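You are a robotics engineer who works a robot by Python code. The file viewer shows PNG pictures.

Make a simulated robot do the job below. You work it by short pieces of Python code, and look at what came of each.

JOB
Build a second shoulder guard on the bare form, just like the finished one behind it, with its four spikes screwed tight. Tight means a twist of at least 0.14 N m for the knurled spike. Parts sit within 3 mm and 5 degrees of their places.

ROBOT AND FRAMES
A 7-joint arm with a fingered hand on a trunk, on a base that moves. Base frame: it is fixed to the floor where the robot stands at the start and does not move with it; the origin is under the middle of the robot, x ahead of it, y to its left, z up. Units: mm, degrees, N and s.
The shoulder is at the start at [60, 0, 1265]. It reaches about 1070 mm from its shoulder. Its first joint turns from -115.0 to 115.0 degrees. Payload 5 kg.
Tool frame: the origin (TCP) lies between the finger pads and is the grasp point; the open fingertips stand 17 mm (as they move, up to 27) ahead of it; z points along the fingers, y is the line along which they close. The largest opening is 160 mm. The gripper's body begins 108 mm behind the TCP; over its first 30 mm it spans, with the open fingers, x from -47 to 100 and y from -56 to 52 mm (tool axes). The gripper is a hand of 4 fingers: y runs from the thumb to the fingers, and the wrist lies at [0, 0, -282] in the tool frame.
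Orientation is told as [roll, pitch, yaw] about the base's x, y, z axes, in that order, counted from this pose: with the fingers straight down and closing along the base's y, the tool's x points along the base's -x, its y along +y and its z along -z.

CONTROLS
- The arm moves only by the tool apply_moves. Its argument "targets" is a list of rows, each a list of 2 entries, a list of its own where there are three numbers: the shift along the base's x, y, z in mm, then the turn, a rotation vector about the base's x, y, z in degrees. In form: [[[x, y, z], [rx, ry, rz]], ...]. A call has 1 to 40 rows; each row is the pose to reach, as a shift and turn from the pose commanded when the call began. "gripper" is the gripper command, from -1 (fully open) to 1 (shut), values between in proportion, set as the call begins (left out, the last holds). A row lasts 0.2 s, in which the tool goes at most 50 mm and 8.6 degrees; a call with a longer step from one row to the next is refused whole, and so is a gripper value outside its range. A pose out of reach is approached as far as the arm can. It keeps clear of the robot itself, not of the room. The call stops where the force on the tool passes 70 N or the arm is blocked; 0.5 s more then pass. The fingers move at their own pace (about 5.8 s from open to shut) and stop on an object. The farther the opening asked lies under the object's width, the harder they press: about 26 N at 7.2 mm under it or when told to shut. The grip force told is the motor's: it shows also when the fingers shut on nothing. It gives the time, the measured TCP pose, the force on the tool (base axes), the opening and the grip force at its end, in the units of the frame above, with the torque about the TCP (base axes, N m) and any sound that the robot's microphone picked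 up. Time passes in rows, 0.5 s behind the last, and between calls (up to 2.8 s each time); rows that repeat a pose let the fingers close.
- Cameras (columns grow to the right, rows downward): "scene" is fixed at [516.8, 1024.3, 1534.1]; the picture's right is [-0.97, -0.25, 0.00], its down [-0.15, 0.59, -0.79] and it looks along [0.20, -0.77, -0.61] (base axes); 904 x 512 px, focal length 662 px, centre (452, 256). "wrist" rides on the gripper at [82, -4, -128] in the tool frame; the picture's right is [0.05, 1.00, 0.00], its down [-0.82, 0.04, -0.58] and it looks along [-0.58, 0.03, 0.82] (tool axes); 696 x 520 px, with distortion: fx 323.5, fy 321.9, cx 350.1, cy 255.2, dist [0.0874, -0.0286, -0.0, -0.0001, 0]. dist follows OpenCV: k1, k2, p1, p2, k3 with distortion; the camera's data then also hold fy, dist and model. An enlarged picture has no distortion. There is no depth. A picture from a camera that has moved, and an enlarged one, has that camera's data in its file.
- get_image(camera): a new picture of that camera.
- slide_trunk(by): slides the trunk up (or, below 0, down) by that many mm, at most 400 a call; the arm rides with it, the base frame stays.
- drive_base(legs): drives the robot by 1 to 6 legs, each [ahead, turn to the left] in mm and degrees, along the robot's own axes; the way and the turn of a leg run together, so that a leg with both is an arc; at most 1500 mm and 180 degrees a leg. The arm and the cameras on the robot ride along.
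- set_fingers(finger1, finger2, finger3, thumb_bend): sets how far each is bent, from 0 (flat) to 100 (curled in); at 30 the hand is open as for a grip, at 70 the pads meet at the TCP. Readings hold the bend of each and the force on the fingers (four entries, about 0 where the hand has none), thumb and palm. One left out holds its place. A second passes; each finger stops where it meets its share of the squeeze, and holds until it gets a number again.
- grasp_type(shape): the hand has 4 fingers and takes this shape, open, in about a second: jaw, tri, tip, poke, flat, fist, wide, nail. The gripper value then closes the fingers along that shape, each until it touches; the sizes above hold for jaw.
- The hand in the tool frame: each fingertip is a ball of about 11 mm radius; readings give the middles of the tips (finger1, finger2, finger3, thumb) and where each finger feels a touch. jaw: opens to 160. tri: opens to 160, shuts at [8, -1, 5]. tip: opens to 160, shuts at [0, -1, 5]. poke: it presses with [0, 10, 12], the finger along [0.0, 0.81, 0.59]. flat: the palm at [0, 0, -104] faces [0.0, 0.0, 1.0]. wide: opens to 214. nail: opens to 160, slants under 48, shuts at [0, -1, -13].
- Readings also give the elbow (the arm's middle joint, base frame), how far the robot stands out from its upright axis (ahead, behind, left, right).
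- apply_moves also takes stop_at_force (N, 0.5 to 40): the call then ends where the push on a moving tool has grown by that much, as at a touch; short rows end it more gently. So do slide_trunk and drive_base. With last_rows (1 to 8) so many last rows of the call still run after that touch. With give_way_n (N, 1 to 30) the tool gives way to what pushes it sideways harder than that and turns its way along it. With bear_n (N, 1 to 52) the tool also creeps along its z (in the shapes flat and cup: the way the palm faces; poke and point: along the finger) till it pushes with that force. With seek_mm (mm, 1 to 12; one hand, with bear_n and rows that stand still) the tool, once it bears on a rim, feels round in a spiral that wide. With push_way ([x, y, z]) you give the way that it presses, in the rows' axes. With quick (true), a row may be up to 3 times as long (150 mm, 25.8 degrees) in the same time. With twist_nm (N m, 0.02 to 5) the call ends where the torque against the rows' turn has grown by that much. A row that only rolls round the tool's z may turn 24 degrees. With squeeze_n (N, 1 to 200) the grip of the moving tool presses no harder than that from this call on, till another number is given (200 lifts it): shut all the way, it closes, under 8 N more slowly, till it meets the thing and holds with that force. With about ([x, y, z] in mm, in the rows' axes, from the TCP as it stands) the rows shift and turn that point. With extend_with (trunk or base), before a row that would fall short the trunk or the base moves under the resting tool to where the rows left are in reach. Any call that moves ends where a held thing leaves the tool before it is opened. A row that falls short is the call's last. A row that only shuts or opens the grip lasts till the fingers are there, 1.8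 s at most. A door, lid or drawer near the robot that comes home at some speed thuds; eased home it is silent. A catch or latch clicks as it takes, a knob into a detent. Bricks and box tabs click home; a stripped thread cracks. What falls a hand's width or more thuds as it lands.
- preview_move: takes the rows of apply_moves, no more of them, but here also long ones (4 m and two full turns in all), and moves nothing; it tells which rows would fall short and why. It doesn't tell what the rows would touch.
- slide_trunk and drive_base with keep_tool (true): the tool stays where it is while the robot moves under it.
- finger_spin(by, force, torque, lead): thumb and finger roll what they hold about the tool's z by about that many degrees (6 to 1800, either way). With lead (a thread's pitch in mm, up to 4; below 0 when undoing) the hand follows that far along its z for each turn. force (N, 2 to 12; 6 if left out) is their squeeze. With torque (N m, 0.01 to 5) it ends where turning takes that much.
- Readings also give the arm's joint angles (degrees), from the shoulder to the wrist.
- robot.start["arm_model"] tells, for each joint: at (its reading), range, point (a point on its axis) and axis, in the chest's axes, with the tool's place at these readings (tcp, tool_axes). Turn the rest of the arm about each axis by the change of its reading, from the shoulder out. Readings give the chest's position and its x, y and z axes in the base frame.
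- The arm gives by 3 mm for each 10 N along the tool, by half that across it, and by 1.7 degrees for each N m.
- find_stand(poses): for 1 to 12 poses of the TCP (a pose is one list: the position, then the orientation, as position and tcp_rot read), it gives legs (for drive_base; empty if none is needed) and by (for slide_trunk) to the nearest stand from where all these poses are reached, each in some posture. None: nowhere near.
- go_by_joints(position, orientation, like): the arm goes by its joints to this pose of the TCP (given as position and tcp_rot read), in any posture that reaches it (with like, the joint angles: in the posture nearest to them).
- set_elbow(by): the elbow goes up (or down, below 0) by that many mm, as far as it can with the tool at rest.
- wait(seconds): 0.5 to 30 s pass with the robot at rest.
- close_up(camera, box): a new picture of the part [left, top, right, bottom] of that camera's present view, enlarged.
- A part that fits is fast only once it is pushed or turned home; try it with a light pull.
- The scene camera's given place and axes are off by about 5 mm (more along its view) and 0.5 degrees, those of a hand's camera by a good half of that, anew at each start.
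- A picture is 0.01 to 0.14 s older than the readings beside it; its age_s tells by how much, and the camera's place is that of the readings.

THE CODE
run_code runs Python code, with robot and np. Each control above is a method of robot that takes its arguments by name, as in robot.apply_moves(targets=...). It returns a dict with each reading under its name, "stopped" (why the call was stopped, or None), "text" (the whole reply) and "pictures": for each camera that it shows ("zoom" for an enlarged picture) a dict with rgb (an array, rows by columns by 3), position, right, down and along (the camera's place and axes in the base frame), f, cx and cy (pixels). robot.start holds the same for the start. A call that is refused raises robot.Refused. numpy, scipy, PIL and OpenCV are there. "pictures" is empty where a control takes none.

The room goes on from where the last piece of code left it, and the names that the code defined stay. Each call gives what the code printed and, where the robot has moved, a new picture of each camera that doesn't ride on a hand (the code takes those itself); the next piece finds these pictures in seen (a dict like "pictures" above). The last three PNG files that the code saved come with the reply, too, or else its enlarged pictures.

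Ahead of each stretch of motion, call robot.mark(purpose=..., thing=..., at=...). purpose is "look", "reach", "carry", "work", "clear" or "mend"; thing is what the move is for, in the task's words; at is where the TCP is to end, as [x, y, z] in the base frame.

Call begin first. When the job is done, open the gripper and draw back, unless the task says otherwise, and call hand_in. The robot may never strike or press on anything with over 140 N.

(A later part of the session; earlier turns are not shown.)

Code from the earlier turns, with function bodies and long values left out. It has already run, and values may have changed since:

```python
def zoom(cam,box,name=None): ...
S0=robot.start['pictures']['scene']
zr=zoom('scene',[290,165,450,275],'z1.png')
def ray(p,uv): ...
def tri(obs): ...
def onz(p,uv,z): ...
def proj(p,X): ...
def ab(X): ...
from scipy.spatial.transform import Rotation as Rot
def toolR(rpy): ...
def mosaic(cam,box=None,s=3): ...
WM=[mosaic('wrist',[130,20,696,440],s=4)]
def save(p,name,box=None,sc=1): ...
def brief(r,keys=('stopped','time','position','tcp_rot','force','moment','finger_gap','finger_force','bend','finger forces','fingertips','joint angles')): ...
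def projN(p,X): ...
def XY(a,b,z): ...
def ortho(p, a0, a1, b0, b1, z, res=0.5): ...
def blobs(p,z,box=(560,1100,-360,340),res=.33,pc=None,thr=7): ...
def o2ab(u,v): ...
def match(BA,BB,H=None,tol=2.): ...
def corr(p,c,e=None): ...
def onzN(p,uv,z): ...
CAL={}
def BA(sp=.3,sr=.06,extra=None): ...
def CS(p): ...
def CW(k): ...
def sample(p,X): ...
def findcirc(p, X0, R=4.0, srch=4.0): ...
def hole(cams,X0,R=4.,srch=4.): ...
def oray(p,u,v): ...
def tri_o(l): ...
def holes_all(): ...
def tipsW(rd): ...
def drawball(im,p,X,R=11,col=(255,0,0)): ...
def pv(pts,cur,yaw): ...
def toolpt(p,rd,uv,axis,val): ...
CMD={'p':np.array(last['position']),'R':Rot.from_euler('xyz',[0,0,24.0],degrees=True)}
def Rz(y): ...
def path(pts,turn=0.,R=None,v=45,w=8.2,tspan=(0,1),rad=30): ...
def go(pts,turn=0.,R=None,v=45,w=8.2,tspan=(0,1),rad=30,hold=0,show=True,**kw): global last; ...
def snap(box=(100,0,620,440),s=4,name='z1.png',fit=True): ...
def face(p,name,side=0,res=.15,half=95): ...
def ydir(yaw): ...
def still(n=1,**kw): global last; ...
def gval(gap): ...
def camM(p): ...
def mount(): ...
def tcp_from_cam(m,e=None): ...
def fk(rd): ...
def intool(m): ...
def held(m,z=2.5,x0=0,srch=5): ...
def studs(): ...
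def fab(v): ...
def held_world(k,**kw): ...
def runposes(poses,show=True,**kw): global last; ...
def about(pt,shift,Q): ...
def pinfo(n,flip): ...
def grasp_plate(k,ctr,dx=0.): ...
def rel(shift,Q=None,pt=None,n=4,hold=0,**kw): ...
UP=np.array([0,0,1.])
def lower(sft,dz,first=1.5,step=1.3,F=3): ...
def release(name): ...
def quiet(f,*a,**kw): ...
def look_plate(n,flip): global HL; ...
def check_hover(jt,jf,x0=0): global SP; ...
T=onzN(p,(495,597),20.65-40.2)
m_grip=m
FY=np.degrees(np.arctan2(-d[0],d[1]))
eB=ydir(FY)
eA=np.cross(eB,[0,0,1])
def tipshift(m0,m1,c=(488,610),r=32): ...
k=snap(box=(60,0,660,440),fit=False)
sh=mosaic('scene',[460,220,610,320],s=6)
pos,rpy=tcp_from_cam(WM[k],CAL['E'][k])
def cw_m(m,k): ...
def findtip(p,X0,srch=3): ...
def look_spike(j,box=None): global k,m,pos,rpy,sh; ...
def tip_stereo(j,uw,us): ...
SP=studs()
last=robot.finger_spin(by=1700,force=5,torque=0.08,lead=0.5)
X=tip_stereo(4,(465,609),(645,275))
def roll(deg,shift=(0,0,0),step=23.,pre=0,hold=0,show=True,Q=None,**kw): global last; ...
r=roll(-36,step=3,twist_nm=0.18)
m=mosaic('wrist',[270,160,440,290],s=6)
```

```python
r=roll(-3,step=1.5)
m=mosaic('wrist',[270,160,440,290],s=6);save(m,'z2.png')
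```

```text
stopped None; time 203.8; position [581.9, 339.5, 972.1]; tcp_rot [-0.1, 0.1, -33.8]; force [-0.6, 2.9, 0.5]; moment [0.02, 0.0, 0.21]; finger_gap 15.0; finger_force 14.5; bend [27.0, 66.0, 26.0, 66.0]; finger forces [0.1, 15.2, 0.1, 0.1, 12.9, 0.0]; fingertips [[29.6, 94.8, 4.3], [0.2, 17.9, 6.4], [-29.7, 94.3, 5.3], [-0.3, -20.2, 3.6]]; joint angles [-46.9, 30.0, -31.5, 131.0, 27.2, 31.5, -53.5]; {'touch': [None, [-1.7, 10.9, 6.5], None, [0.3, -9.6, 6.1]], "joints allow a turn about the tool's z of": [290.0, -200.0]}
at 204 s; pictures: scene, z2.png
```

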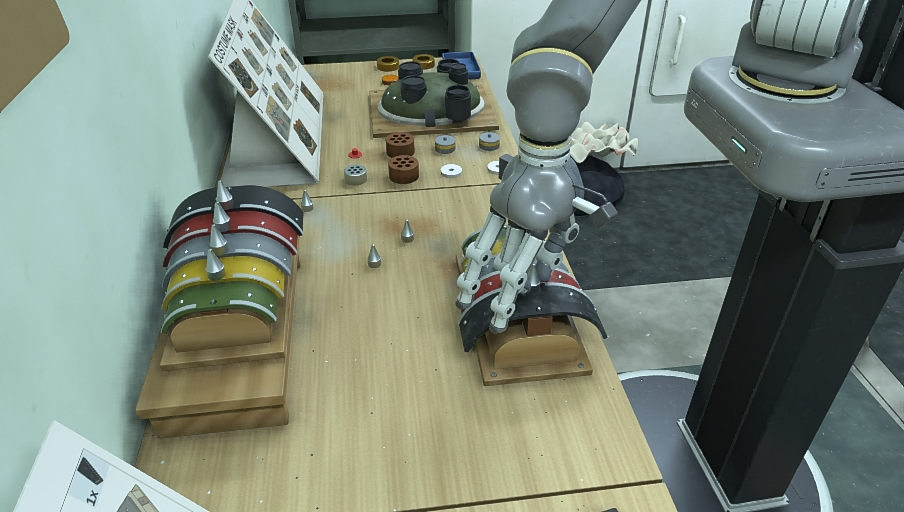

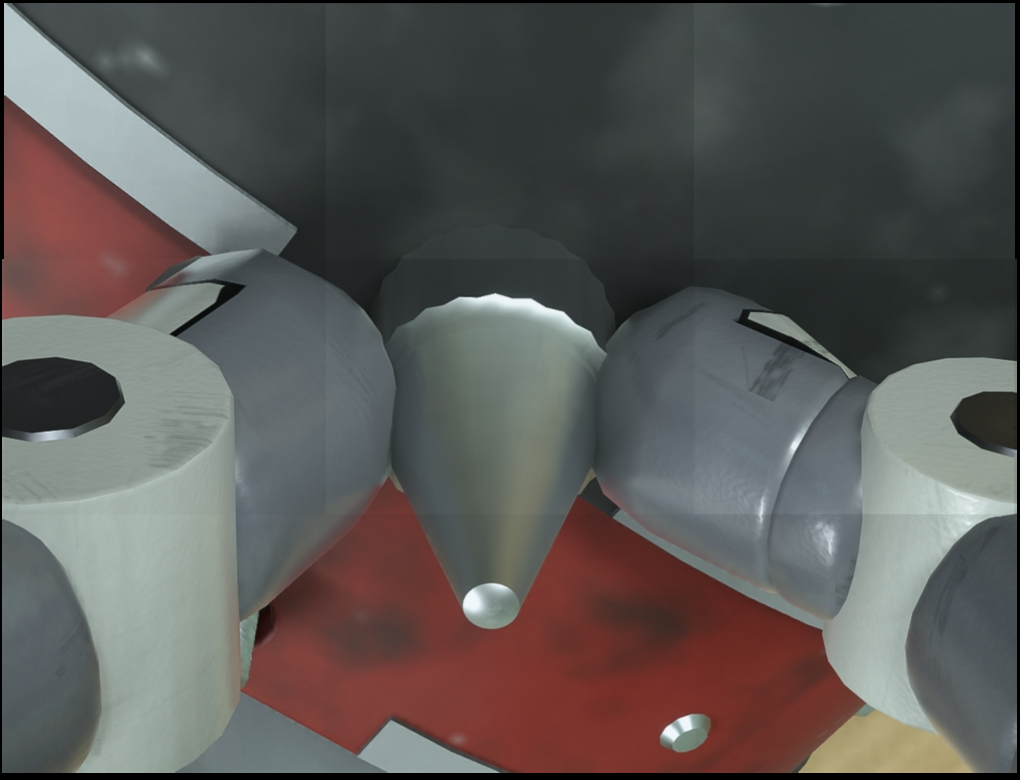

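```python
p20,r20=tcp_from_cam(WM[20],CAL['E'][20]);rd20={'position':p20,'tcp_rot':r20}
for n_,uv,x in(('thDIP',(889,316),14),('thPIP',(1085,124),17),('f2DIP',(394,380),12),('f1PIP',(200,264),44),('f1DIP',(41,478),42),('thnail',(808,478),7),('f2nail',(512,497),7)):
    print(n_,toolpt(CS(sh),rd20,np.array(uv)/1.5,0,x))
def hand_spheres(g,park):
    S=[]
    def cap(a,ra,b,rb):
        for t in np.linspace(0,1,8): S.append(np.r_[np.array(a)*(1-t)+np.array(b)*t,ra*(1-t)+rb*t])
    h=(g-19)/2
    cap((0,-22-h,4),13,(0,-42-h*.6,-16),16);cap((0,-42-h*.6,-16),16,(0,-64,-50),18)
    cap((0,20+h,6),11.5,(0,41+h*.6,-12),14);cap((0,41+h*.6,-12),14,(0,56,-52),15)
    for s in(-30,30):
        cap((s,*park),13,(s,66,-57),15)
    return np.array(S)
def clearance(j,al,S,spikes,lift=0):
    # al: angle of the tool's y from +b toward +a; frame: stud j at origin, its plate's top at z=0
    y=np.array([np.sin(np.radians(al)),np.cos(np.radians(al))]);x=np.array([-y[1],y[0]])
    AB=S[:,[0]]*x+S[:,[1]]*y;Z=18.8+lift-S[:,2];R=S[:,3];best=99
    for i in range(1,5):
        b0=(i-j)*44;z0=(i-j)*6.2
        if i!=j:
            rr=np.hypot(AB[:,0],AB[:,1]-b0)
            prof=[(11,z) for z in np.arange(0,13.1,1)]+[(10-8*t,14+26*t) for t in np.linspace(0,1,20)] if i in spikes else [(3,z) for z in np.arange(0,11.1,1)]
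            best=min(best,min((np.hypot(np.maximum(rr-r_,0),Z-z0-z_)-R).min() for r_,z_ in prof))
        if i>j:
            Ro=50+7.7*i;dr=np.hypot(np.maximum(np.abs(AB[:,0])-20,0),Z-(z0-Ro))-Ro-1;db=np.maximum(np.abs(AB[:,1]-b0-22)-30,0)
            best=min(best,(np.hypot(np.maximum(dr,0),db)-R).min())
    return best
SL=np.vstack([hand_spheres(19,(105,-1)),hand_spheres(30,(124,-15)),hand_spheres(24,(115,-7))]);SHd=np.vstack([SL,hand_spheres(15,(94,5))])
for j_,sp in((3,[4]),(2,[3,4]),(1,[2,3,4]),(1,[4]),(2,[1,4]),(3,[1,2,4])):
    for S in(SL,SHd):
        ok=[a for a in range(0,181) if clearance(j_,a,S,sp)>3];print(j_,sp,ok[0],ok[-1],len(ok),end=' | ')
    print()
print('sheet',ab(onzN(CS(zr),(210,88),CAL['z'])),ab(onzN(CS(zr),(0,103),CAL['z'])), 'wall',ab(onzN(CS(S0),(219,183),CAL['z'])))
for z in(1050,1100,1150): print(ab(onzN(CS(S0),(209,57),z)))
```

```text
thDIP [ 14.   -32.27 -16.94]
thPIP [ 17.   -56.15 -51.26]
f2DIP [ 12.    39.4  -11.13]
f1PIP [ 44.    74.58 -60.78]
f1DIP [ 42.    95.22 -24.07]
thnail [  7.   -25.48  18.6 ]
f2nail [ 7.  19.3 17.3]
3 [4] 40 140 101 | 3 [4] 57 140 84 | 
2 [3, 4] 51 140 90 | 2 [3, 4] 62 140 79 | 
1 [2, 3, 4] 50 140 91 | 1 [2, 3, 4] 61 140 80 | 
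1 [4] 50 140 91 | 1 [4] 61 140 80 | 
2 [1, 4] 51 140 90 | 2 [1, 4] 62 140 79 | 
3 [1, 2, 4] 40 140 101 | 3 [1, 2, 4] 57 140 84 | 
sheet [ 975.71 -388.17  848.7 ] [1062.59 -388.5   848.7 ] wall [1169.   -419.19  848.7 ]
[1164.22 -558.47 1050.  ]
[1132.7 -421.7 1100. ]
[1101.18 -284.94 1150.  ]
at 204 s; pictures: none, as the robot has not moved
```

```python
def tips_all():
    T={}
    for n_,l in {'B':[(-1,(1029,439)),(1,(947,415)),(0,(925,381))],'A':[(-1,(1163,567)),(1,(1083,544)),(0,(1060,512))]}.items(): T[n_]=tri_o(l)[0]
    T['C']=tri([(CS(zr),(149,118)),(CW(0),oray(WM[0],1319,134)),(CW(1),oray(WM[1],1340,167))])[0]
    return T
def goto_spike(n_,al,via=None,zt=1028):
    global k,pos,rpy,X,m
    X=tips_all()[n_]
    CMD['p']=np.array(last['position']);CMD['R']=Rot.from_euler('xyz',last['tcp_rot'],degrees=True)
    robot.mark(purpose='clear',thing='spike',at=[float(CMD['p'][0]),float(CMD['p'][1]),float(CMD['p'][2])])
    quiet(still,1,gripper=gval(30),squeeze_n=4)
    robot.mark(purpose='reach',thing='spike',at=[float(X[0]),float(X[1]),869])
    c=CMD['p'];t_=X-np.array([.8,.8,0])
    go([[c[0],c[1],zt]]+(via or [])+[[t_[0],t_[1],1005],[t_[0],t_[1],916]],turn=FY-al-last['tcp_rot'][2],R=Rz(FY-al),tspan=(.15,.6),v=32,rad=22)
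    k=snap(box=(60,0,660,440),fit=False);quiet(BA,sp=.6,sr=.08)
    pos,rpy=tcp_from_cam(WM[k],CAL['E'][k]);X=tips_all()[n_];X[2]=CAL['z']+40.2
    X2,e_=findcirc(CW(k),X,2.0,2);print('spike',X,X2,e_,'tcp',pos,rpy,'off',pos-CMD['p']);X=X2
goto_spike('B',15)
```

```text
15 rows; aim [855.17 221.04 916.  ] [0.   0.   7.01]
stopped None; time 208.8; position [854.4, 220.3, 913.3]; tcp_rot [0.1, -0.2, 6.8]; force [-0.1, -0.4, -0.3]; moment [0.01, -0.01, -0.03]; finger_gap 32.4; finger_force 0.0; bend [1.0, 62.0, 2.0, 62.0]; finger forces [0.0, 0.0, 0.1, 0.0, 0.0, 0.0]; fingertips [[30.2, 124.9, -15.2], [0.0, 27.2, 7.3], [-29.3, 125.1, -15.0], [0.1, -28.8, 3.9]]; joint angles [-5.3, 51.8, -20.1, 94.1, 14.0, 45.0, -112.5]; {"joints allow a turn about the tool's z of": [340.0, -110.0]}
image 26 matches 14 shift (np.float64(0.0), np.float64(0.0))
spike [855.89 221.8  888.98] [855.84 221.75 888.98] 8.966069 tcp [855.76 220.38 914.41] [0.08 0.05 6.7 ] off [ 0.59 -0.66 -1.59]
at 209 s; pictures: scene, z1.png
```

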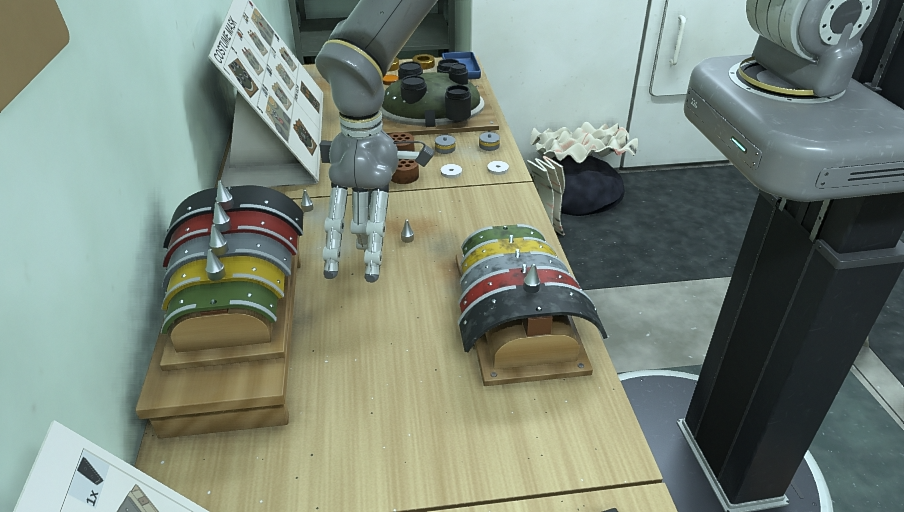

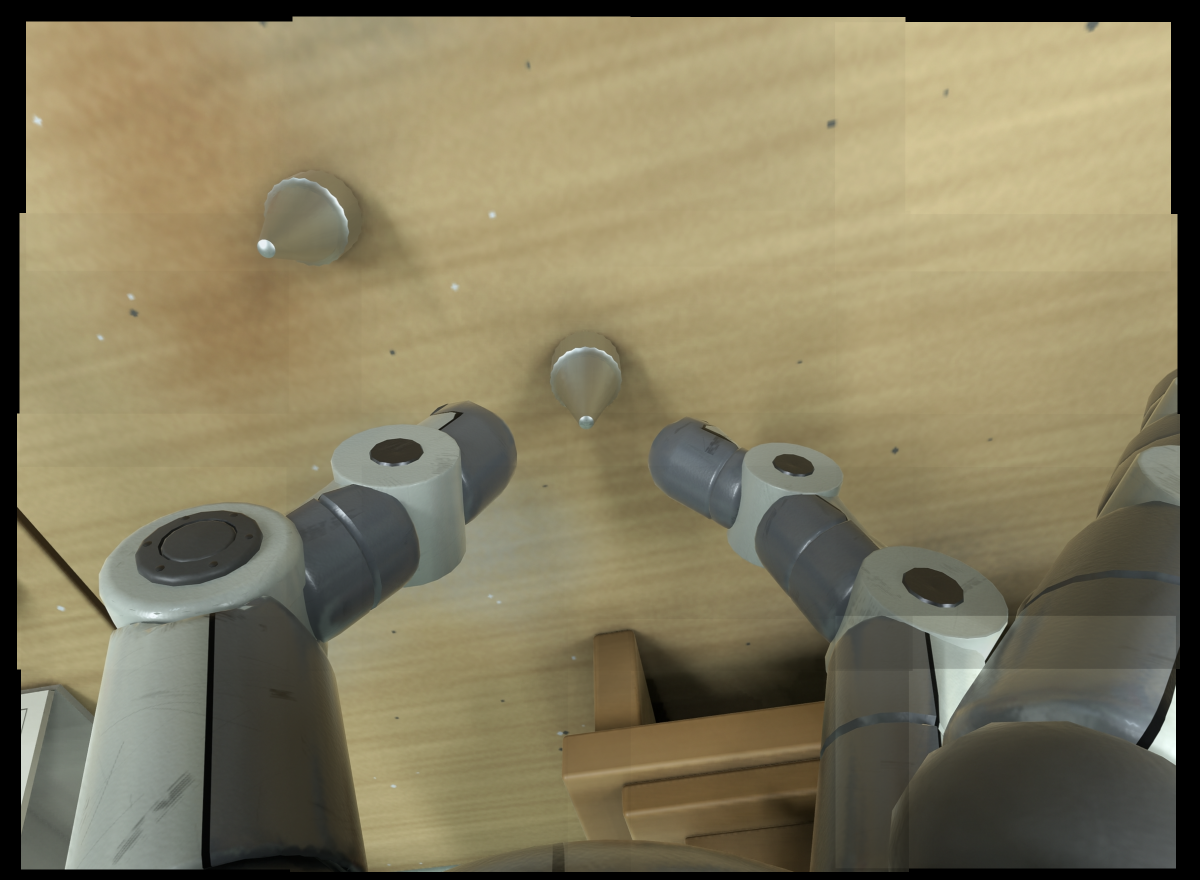

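```python
def down_spike():
    global k,pos,rpy,m,T
    off=pos-CMD['p'];Rt=toolR(rpy)
    tg=np.array([X[0],X[1],CAL['z']+20.2])-off-Rt@np.array([-.6,.3,0])
    c=CMD['p'].copy();dz=c[2]-tg[2]
    zs=[8,20,32,dz-6,dz-2.5,dz]
    r=runposes([(c+(tg-c)*[1,1,0]*min(1,z/20)-UP*z,CMD['R']) for z in zs])
    k=snap(box=(60,0,660,300),s=3,fit=False,name=None);quiet(BA,sp=.6,sr=.08)
    pos,rpy=tcp_from_cam(WM[k],CAL['E'][k]);h=pos[2]-CAL['z']
    m=mosaic('wrist',[270,160,440,290],s=6);save(m,'z2.png')
    T=findcirc(intool(m),[0,0,h-40.2],2.0,2.5)[0];print('height',h,'tip in tool',T,rpy)
down_spike()
```

```text
6 rows; aim [854.68 222.04 870.58]
stopped None; time 210.3; position [854.6, 222.3, 871.3]; tcp_rot [0.1, -0.2, 6.8]; force [-0.3, -1.0, -0.1]; moment [-0.02, -0.01, 0.02]; finger_gap 32.4; finger_force 0.1; bend [1.0, 62.0, 2.0, 62.0]; finger forces [0.0, 0.0, 0.1, 0.1, 0.0, 0.0]; fingertips [[30.2, 124.9, -15.2], [0.0, 27.2, 7.3], [-29.3, 125.1, -15.0], [0.1, -28.8, 3.9]]; joint angles [-4.7, 56.6, -19.0, 92.7, 17.5, 41.2, -113.0]; {"joints allow a turn about the tool's z of": [330.0, -110.0]}
image 27 matches 9 shift (np.float64(0.0), np.float64(0.0))
height 21.57494671967595 tip in tool [ -0.85  -0.1  -18.63] [0.05 0.03 6.7 ]
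at 210 s; pictures: scene, z2.png
```

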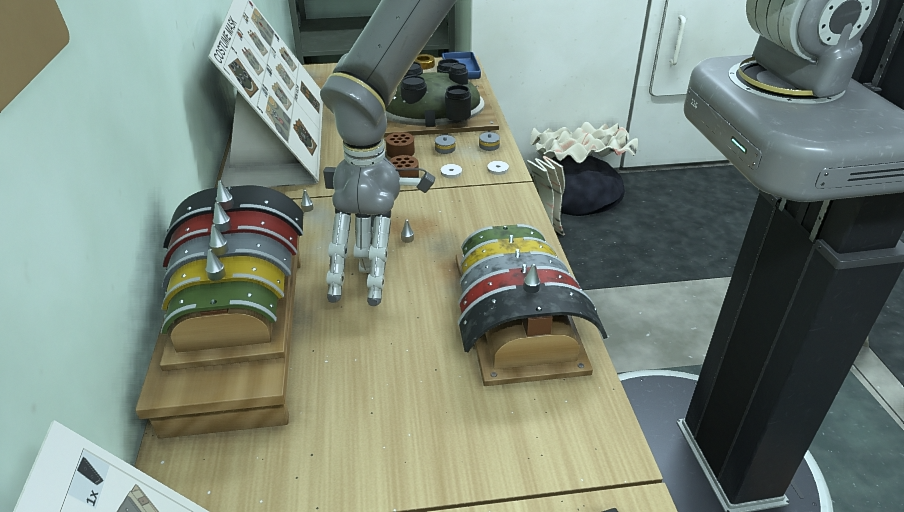

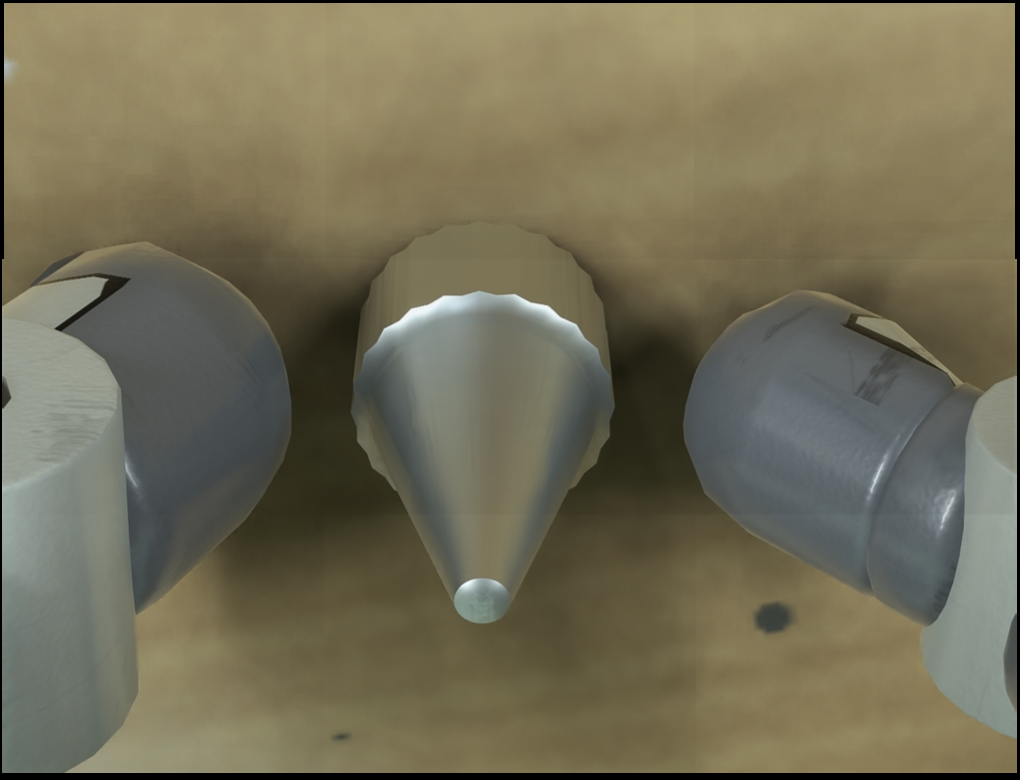

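```python
def pinch_carry(j,al,via=None,tspan=(.3,.8)):
    global m,m_grip,T,hgt,SP
    h=pos[2]-CAL['z'];dz=max(0,h-20.7);e=np.array([T[0]+.6,T[1]-.3,0]);e=e*(np.linalg.norm(e)>.6)
    r=rel(toolR(rpy)@e*.8-UP*dz,n=1,hold=3,gripper=gval(14),squeeze_n=4);hgt=h-dz
    m_grip=mosaic('wrist',[270,160,440,290],s=6);save(m_grip,'z1.png')
    T=findcirc(intool(m_grip),[0,0,hgt-40.2],2.0,2.5)[0];print('tip in tool',T)
    if not(r['finger_gap']>18 and r['finger forces'][1]>1.5 and np.hypot(T[0]+.6,T[1]-.3)<1.3): print('check grip');return
    SP=studs()
    robot.mark(purpose='carry',thing='spike',at=[float(SP[j][0]),float(SP[j][1]),float(SP[j][2]+14)])
    t_=SP[j];c=CMD['p'];y0=CMD['R'].as_euler('xyz',degrees=True)[2]
    go([c+UP*70]+(via or [np.r_[(c+(t_-c)*.4)[:2],1020]])+[[t_[0],t_[1],1022],t_+UP*28],turn=FY-al-y0,R=Rz(FY-al),tspan=tspan,v=24,rad=25)
    look_spike(j);return spike_off(j)
def spike_off(j):
    T2,e_=findcirc(intool(m),[T[0],T[1],hgt-40.2],2.0,2)
    B_=pos+toolR(rpy)@np.array([T2[0],T2[1],hgt]);o=fab(B_-studs()[j]);print('tip in tool now',T2,e_,'base - stud',o)
    for jj in range(1,j):
        c_,e_=findcirc(cw_m(mosaic('wrist',[100,100,600,420],s=4),k),studs()[jj],2.2,1.5);print('seen',jj,fab(c_-studs()[jj]),e_)
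    return o
j=3;o=pinch_carry(3,48)
```

```text
4 rows; aim [854.68 222.04 869.7 ]
stopped None; time 212.1; position [853.9, 221.4, 869.7]; tcp_rot [0.1, -0.2, 6.8]; force [-0.4, -1.8, 0.9]; moment [-0.01, 0.0, -0.01]; finger_gap 17.9; finger_force 4.3; bend [18.0, 66.0, 18.0, 65.0]; finger forces [0.1, 3.1, 0.0, 0.0, 3.0, 0.0]; fingertips [[30.0, 106.5, -0.8], [-0.7, 17.9, 5.9], [-29.5, 106.3, -2.1], [0.6, -21.0, 3.9]]; joint angles [-4.6, 56.7, -19.0, 92.7, 17.6, 41.1, -113.0]; {'mean force': [-0.1, 0.01, 0.3], 'touch': [None, [0.7, 9.7, 5.9], None, [-0.4, -10.4, 7.7]], "joints allow a turn about the tool's z of": [330.0, -110.0]}
tip in tool [ -1.2   -1.55 -19.5 ]
check grip
at 212 s; pictures: scene, z1.png
```

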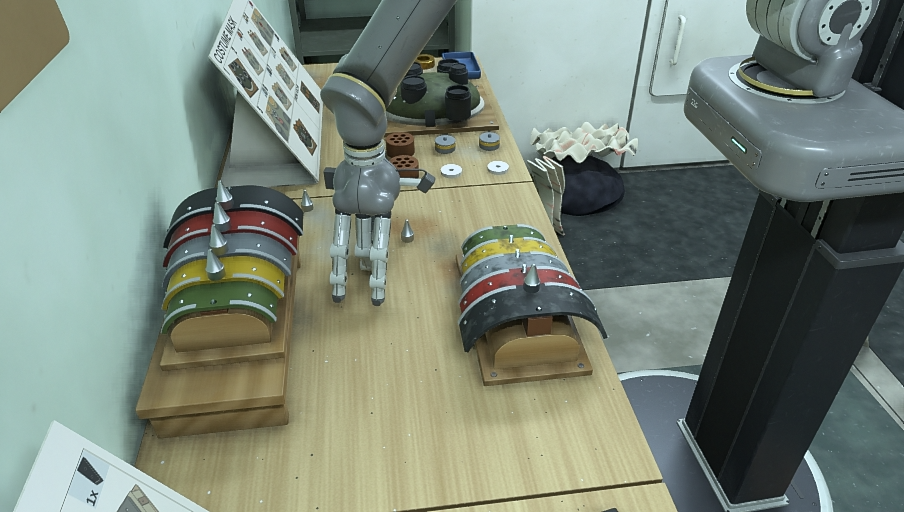

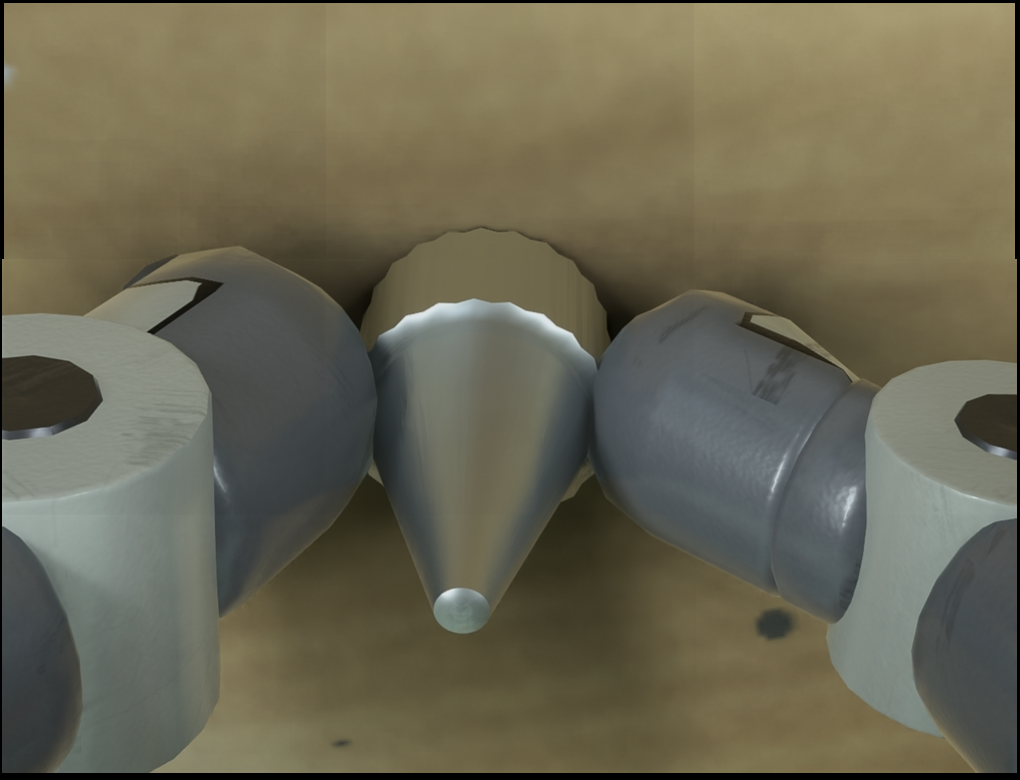

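```python
SP=studs()
robot.mark(purpose='carry',thing='spike',at=[float(SP[j][0]),float(SP[j][1]),float(SP[j][2]+14)])
def spike_axis(m_,T0):
    p=intool(m_);tip=findcirc(p,[T0[0],T0[1],hgt-40.2],2.0,2.5)[0];rim,e_=findcirc(p,[-.6,0,hgt-13],10.8,2)
    ax=(tip-rim)/np.linalg.norm(tip-rim);return tip,rim,rim-ax*13,ax
print(*spike_axis(m_grip,T))
r=go([CMD['p']+UP*22],v=9)
m=mosaic('wrist',[270,160,440,290],s=6);save(m,'z1.png');tip,rim,base,ax=spike_axis(m,T);print(tip,rim,base,ax)
def carry_spike(j,al,leany=0.,via=None,tspan=(.3,.8)):
    t_=SP[j];c=CMD['p'];y0=CMD['R'].as_euler('xyz',degrees=True)[2]
    Re=Rz(FY-al)*Rot.from_euler('x',leany,degrees=True)
    go([np.r_[c[:2],940]]+(via or [np.r_[(c+(t_-c)*.4)[:2],1020]])+[[t_[0],t_[1],1022],t_+UP*28],turn=FY-al-y0,R=Re,tspan=tspan,v=24,rad=25)
    look_spike(j)
    tip,rim,base,ax=spike_axis(m,T);print(tip,rim,base,ax)
    Rt=toolR(rpy);print('tip',fab(pos+Rt@tip-studs()[j]),'rim',fab(pos+Rt@rim-studs()[j]),'base',fab(pos+Rt@base-studs()[j]))
    mw=mosaic('wrist',[100,60,600,420],s=4);save(mw,'z1.png',sc=.55)
    for jj in range(1,j):
        c_,e_=findcirc(cw_m(mw,k),studs()[jj],2.2,1.5);print('seen',jj,fab(c_-studs()[jj]),e_)
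if np.linalg.norm(tip-T)<.7: carry_spike(3,48,leany=-2.)
```

```text
[ -1.2   -1.55 -19.5 ] [-1.2  -0.55  7.7 ] [-1.2  -0.07 20.69] [ 0.   -0.04 -1.  ]
4 rows; aim [854.68 222.04 891.7 ] [0.   0.   7.01]
stopped None; time 213.3; position [854.1, 221.3, 891.6]; tcp_rot [0.1, -0.2, 6.8]; force [-0.3, -0.4, 0.5]; moment [0.01, -0.04, 0.01]; finger_gap 17.9; finger_force 3.8; bend [18.0, 66.0, 18.0, 65.0]; finger forces [0.0, 3.1, 0.0, 0.1, 3.0, 0.0]; fingertips [[30.2, 104.5, -1.0], [-0.7, 17.9, 5.9], [-30.5, 106.7, -1.5], [0.6, -21.0, 3.9]]; joint angles [-5.1, 54.3, -19.6, 93.6, 16.1, 42.9, -112.8]; {'touch': [None, [-0.6, 9.9, 5.6], None, [-0.5, -11.3, 7.6]], "joints allow a turn about the tool's z of": [330.0, -110.0]}
[ -1.35  -1.65 -19.5 ] [-1.25 -0.5   7.7 ] [-1.2   0.05 20.69] [-0.   -0.04 -1.  ]
17 rows; aim [599.16 298.79 983.45] [ -2.     0.   -25.99]
stopped None; time 217.1; position [598.6, 298.4, 983.9]; tcp_rot [-1.9, -0.1, -26.3]; force [0.7, -1.0, -0.4]; moment [0.04, 0.04, -0.03]; finger_gap 18.1; finger_force 4.5; bend [18.0, 66.0, 18.0, 65.0]; finger forces [0.1, 3.1, 0.1, 0.0, 3.0, 0.1]; fingertips [[30.2, 104.5, -1.0], [-0.7, 17.9, 5.9], [-30.5, 106.7, -1.5], [0.6, -21.0, 3.9]]; joint angles [-42.9, 28.2, -33.2, 131.8, 21.4, 33.8, -62.7]; {'touch': [None, [-0.4, 10.6, 5.9], None, [-0.3, -11.0, 6.4]], "joints allow a turn about the tool's z of": [310.0, -180.0]}
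image 28 matches 4 shift (np.float64(0.0), np.float64(0.0))
tcp-stud [-0.1   0.05 28.04] [ -1.96  -0.08 -26.29] off [-0.12  0.    0.1 ]
[ -1.35  -1.65 -19.5 ] [-1.25 -0.55  7.7 ] [-1.2  -0.02 20.69] [-0.   -0.04 -1.  ]
tip [ 0.05 -1.59 47.58] rim [ 0.13 -1.43 20.36] base [ 0.17 -1.35  7.36]
seen 1 [ 0.49 -0.25  0.  ] 1.5897878
seen 2 [-0.25 -0.22  0.  ] 3.1941268
at 217 s; pictures: scene, z2.png, z3.png, z1.png
```

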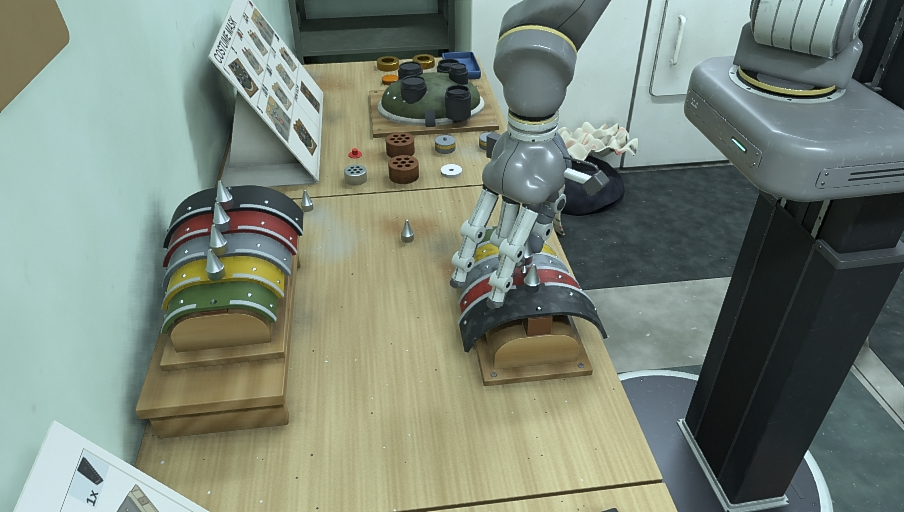

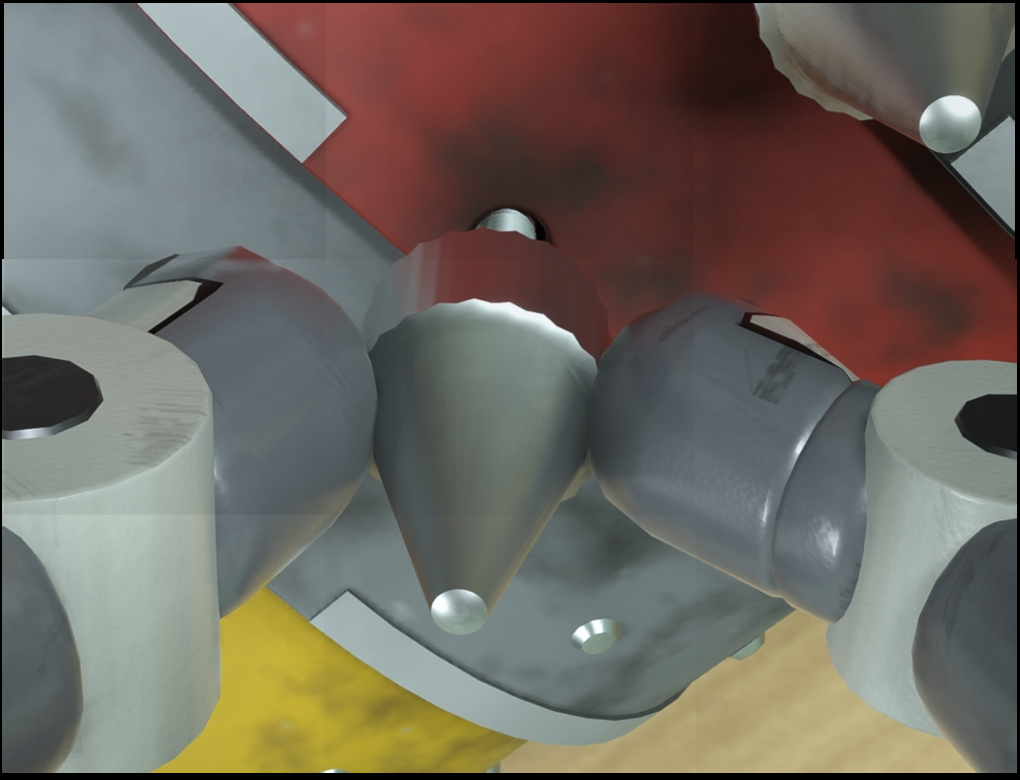

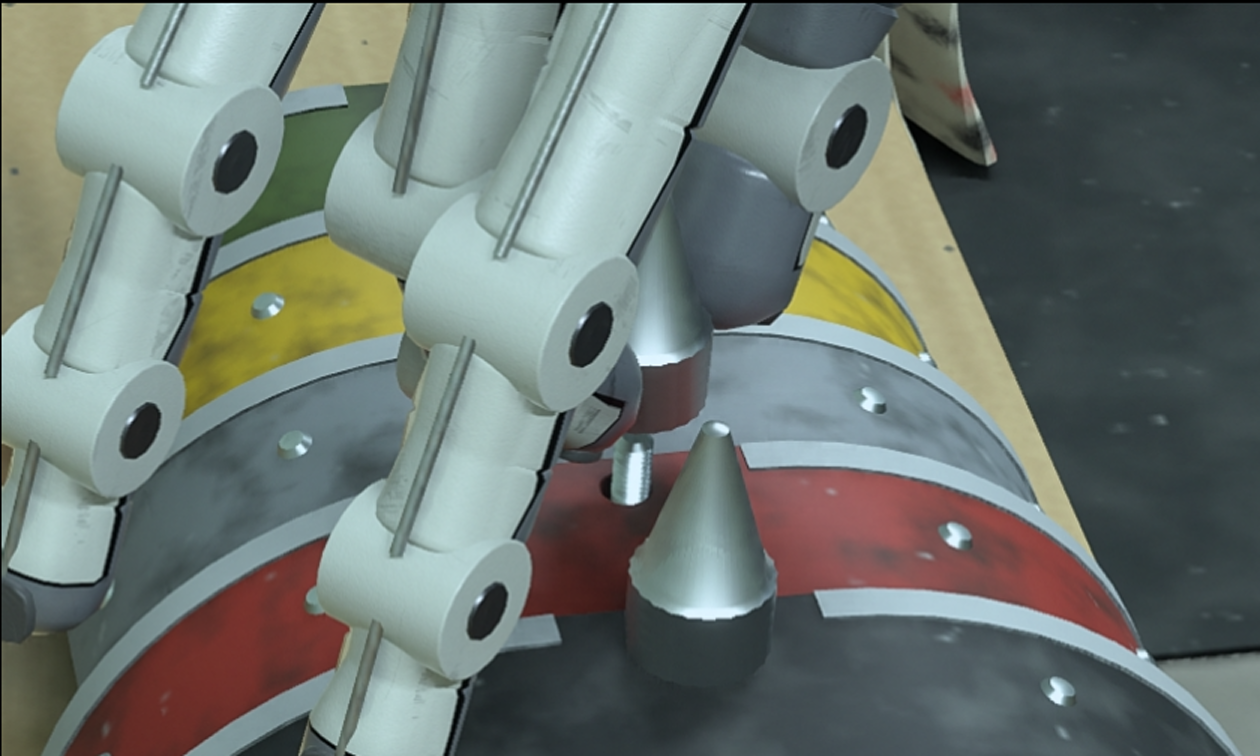

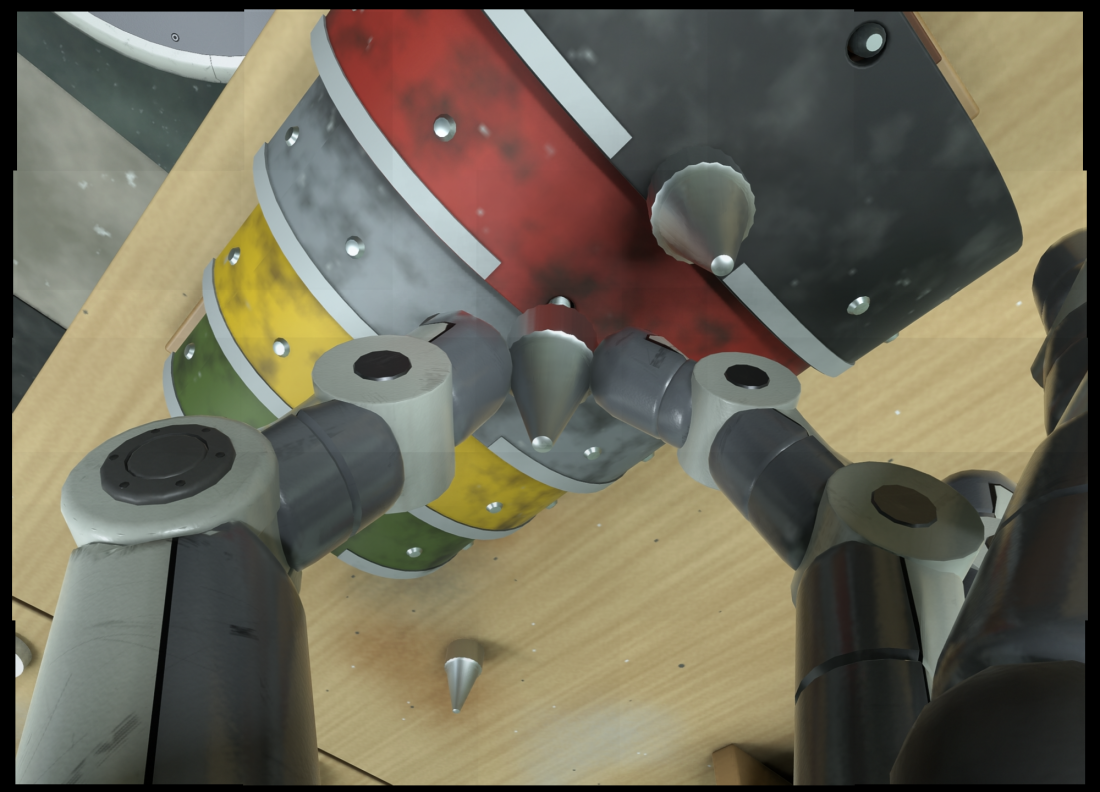

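```python
SP=studs();chk=fab(onzN(cw_m(m,k),(950,124),SP[4][2]+29.9)-SP[4]);print('neighbour tip',chk)
def set_on(j,sft,dz):
    c=CMD['p'].copy()
    zs=[1.5,3,4.5]+list(np.linspace(6,dz,int((dz-6)/.95)+1))
    r=runposes([(c+sft*min(1,z/3)-UP*z,CMD['R']) for z in zs],stop_at_force=2.5)
    look_spike(j);tip,rim,base,ax=spike_axis(m,T);print(tip,rim,base,ax)
    Rt=toolR(rpy);print('tip',fab(pos+Rt@tip-studs()[j]),'base',fab(pos+Rt@base-studs()[j]))
if np.abs(chk[:2]).max()<.9: set_on(3,-eA*.15+eB*1.35+eA*chk[0]*.5+eB*(chk[1]-.3)*.5,14.2)
```

```text
neighbour tip [ 0.16  0.3  29.9 ]
12 rows; aim [598.59 300.02 969.25]
stopped None; time 219.8; position [597.2, 300.4, 970.2]; tcp_rot [-1.8, -0.1, -26.3]; force [0.0, -0.3, 2.1]; moment [-0.03, 0.01, 0.03]; finger_gap 18.0; finger_force 3.5; bend [18.0, 66.0, 18.0, 65.0]; finger forces [0.0, 3.1, 0.0, 0.1, 3.6, 0.0]; fingertips [[30.2, 104.5, -1.0], [-0.7, 17.9, 5.9], [-30.5, 106.7, -1.5], [0.6, -21.0, 3.9]]; joint angles [-41.0, 30.0, -30.9, 131.7, 24.0, 31.7, -63.7]; {'touch': [None, [0.3, 9.8, 6.2], None, [0.0, -10.5, 5.8]], "joints allow a turn about the tool's z of": [300.0, -180.0]}
image 29 matches 3 shift (np.float64(0.0), np.float64(1.0))
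tcp-stud [-0.38  1.5  13.43] [ -1.82   0.05 -26.25] off [-0.35 -0.    0.07]
[ -1.85  -1.1  -19.5 ] [-1.85 -0.15  7.7 ] [-1.85  0.3  20.69] [-0.   -0.03 -1.  ]
tip [ 0.51 -0.21 32.95] base [ 0.58 -0.1  -7.27]
at 220 s; pictures: scene, z2.png, z3.png
```

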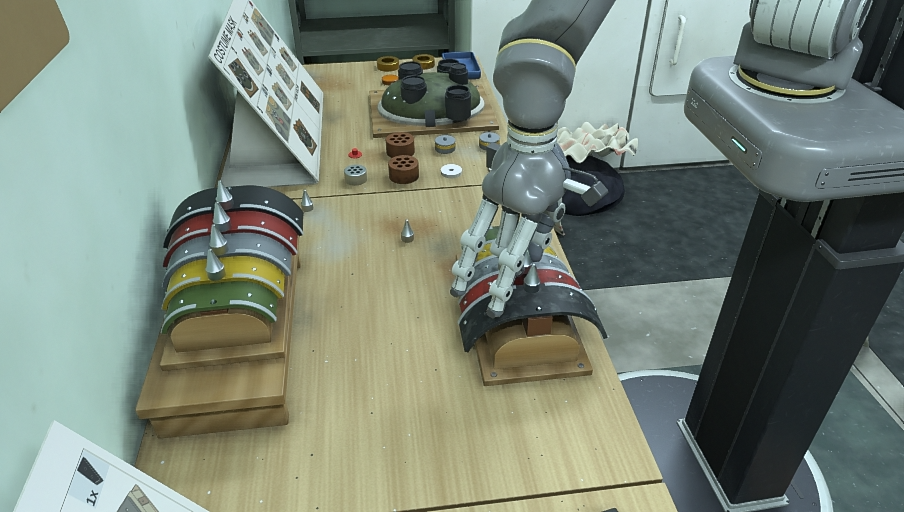

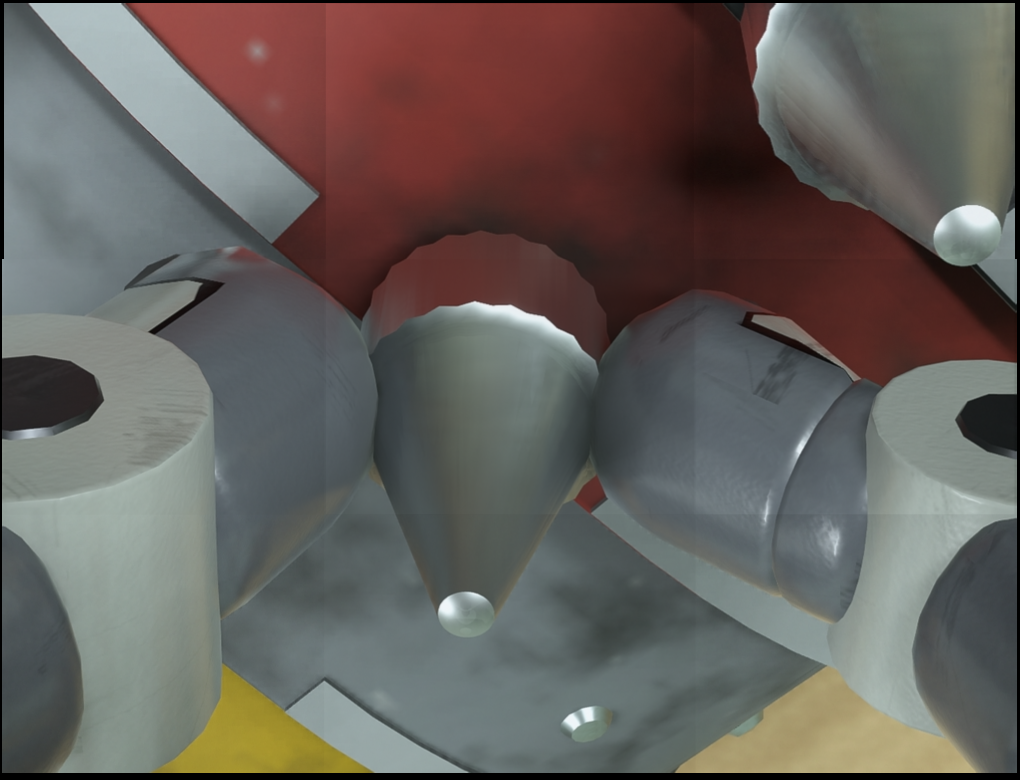

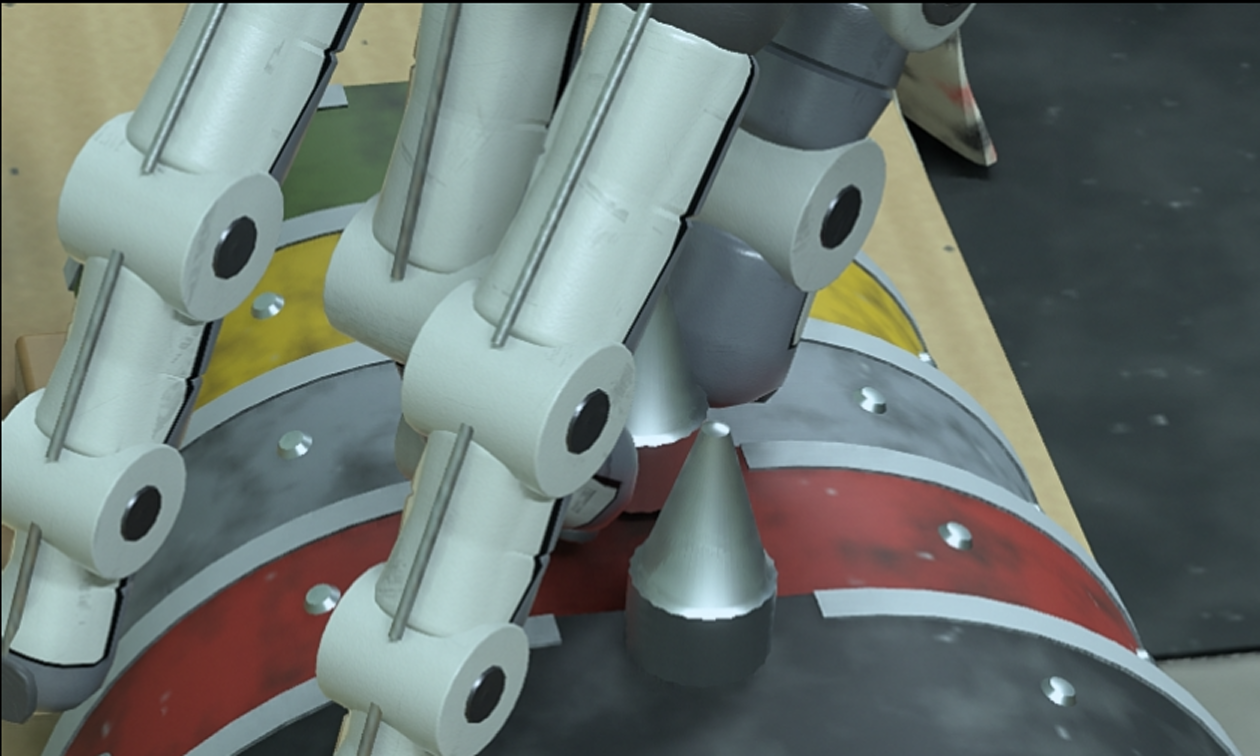

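```python
def first_stroke(j,deg):
    robot.mark(purpose='work',thing='spike',at=[float(x) for x in studs()[j]+UP*10.5])
    pt=studs()[j]-(pos-CMD['p'])
    r=rel(-UP*deg/360,Rz(-deg),pt,n=int(np.ceil(deg/8.3)),twist_nm=0.12)
    look_spike(j)
def tip_h(j,guess=32,show=True):
    """height of the spike's tip over the stud's top, from the scene camera"""
    S_=studs()[j];q=projN(CS(S0),S_+UP*20)
    z=robot.close_up(camera='scene',box=[int(q[0])-75,int(q[1])-42,int(q[0])+75,int(q[1])+43])['pictures']['zoom'];p=CS(z)
    c_,e_=findcirc(p,S_+UP*guess,2.0,3.5);o,d=ray(p,projN(p,c_));t=((S_-o)[:2]@d[:2])/(d[:2]@d[:2]);Y=o+d*t
    if show: print('tip over stud',fab(Y-S_),e_)
    return Y[2]-S_[2]
first_stroke(3,86);tip_h(3);tip_h(4,30)
```

```text
11 rows; aim [600.69 299.76 969.01]
stopped None; time 222.4; position [598.9, 300.3, 969.0]; tcp_rot [-1.6, 0.1, -112.3]; force [-1.1, -0.2, 0.9]; moment [-0.02, 0.03, -0.02]; finger_gap 17.7; finger_force 3.7; bend [18.0, 66.0, 18.0, 66.0]; finger forces [0.0, 3.0, 0.0, 0.1, 3.9, 0.0]; fingertips [[30.2, 104.5, -1.0], [-0.7, 17.9, 5.9], [-30.5, 106.7, -1.5], [0.6, -21.0, 3.9]]; joint angles [-56.7, 38.1, -50.8, 132.3, 45.7, 42.7, -3.3]; {'touch': [None, [0.2, 9.9, 6.4], None, [0.4, -10.6, 5.9]], "joints allow a turn about the tool's z of": [220.0, -270.0]}
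image 30 matches 8 shift (np.float64(-1.0), np.float64(0.0))
tcp-stud [ 1.63  1.05 13.44] [  -1.62    0.06 -112.29] off [-0.39  0.56  0.19]
tip over stud [-0.06  0.02 33.38] 9.872277
tip over stud [ 0.11 -0.03 29.54] 8.744273
at 222 s; pictures: scene, z2.png, z3.png
```

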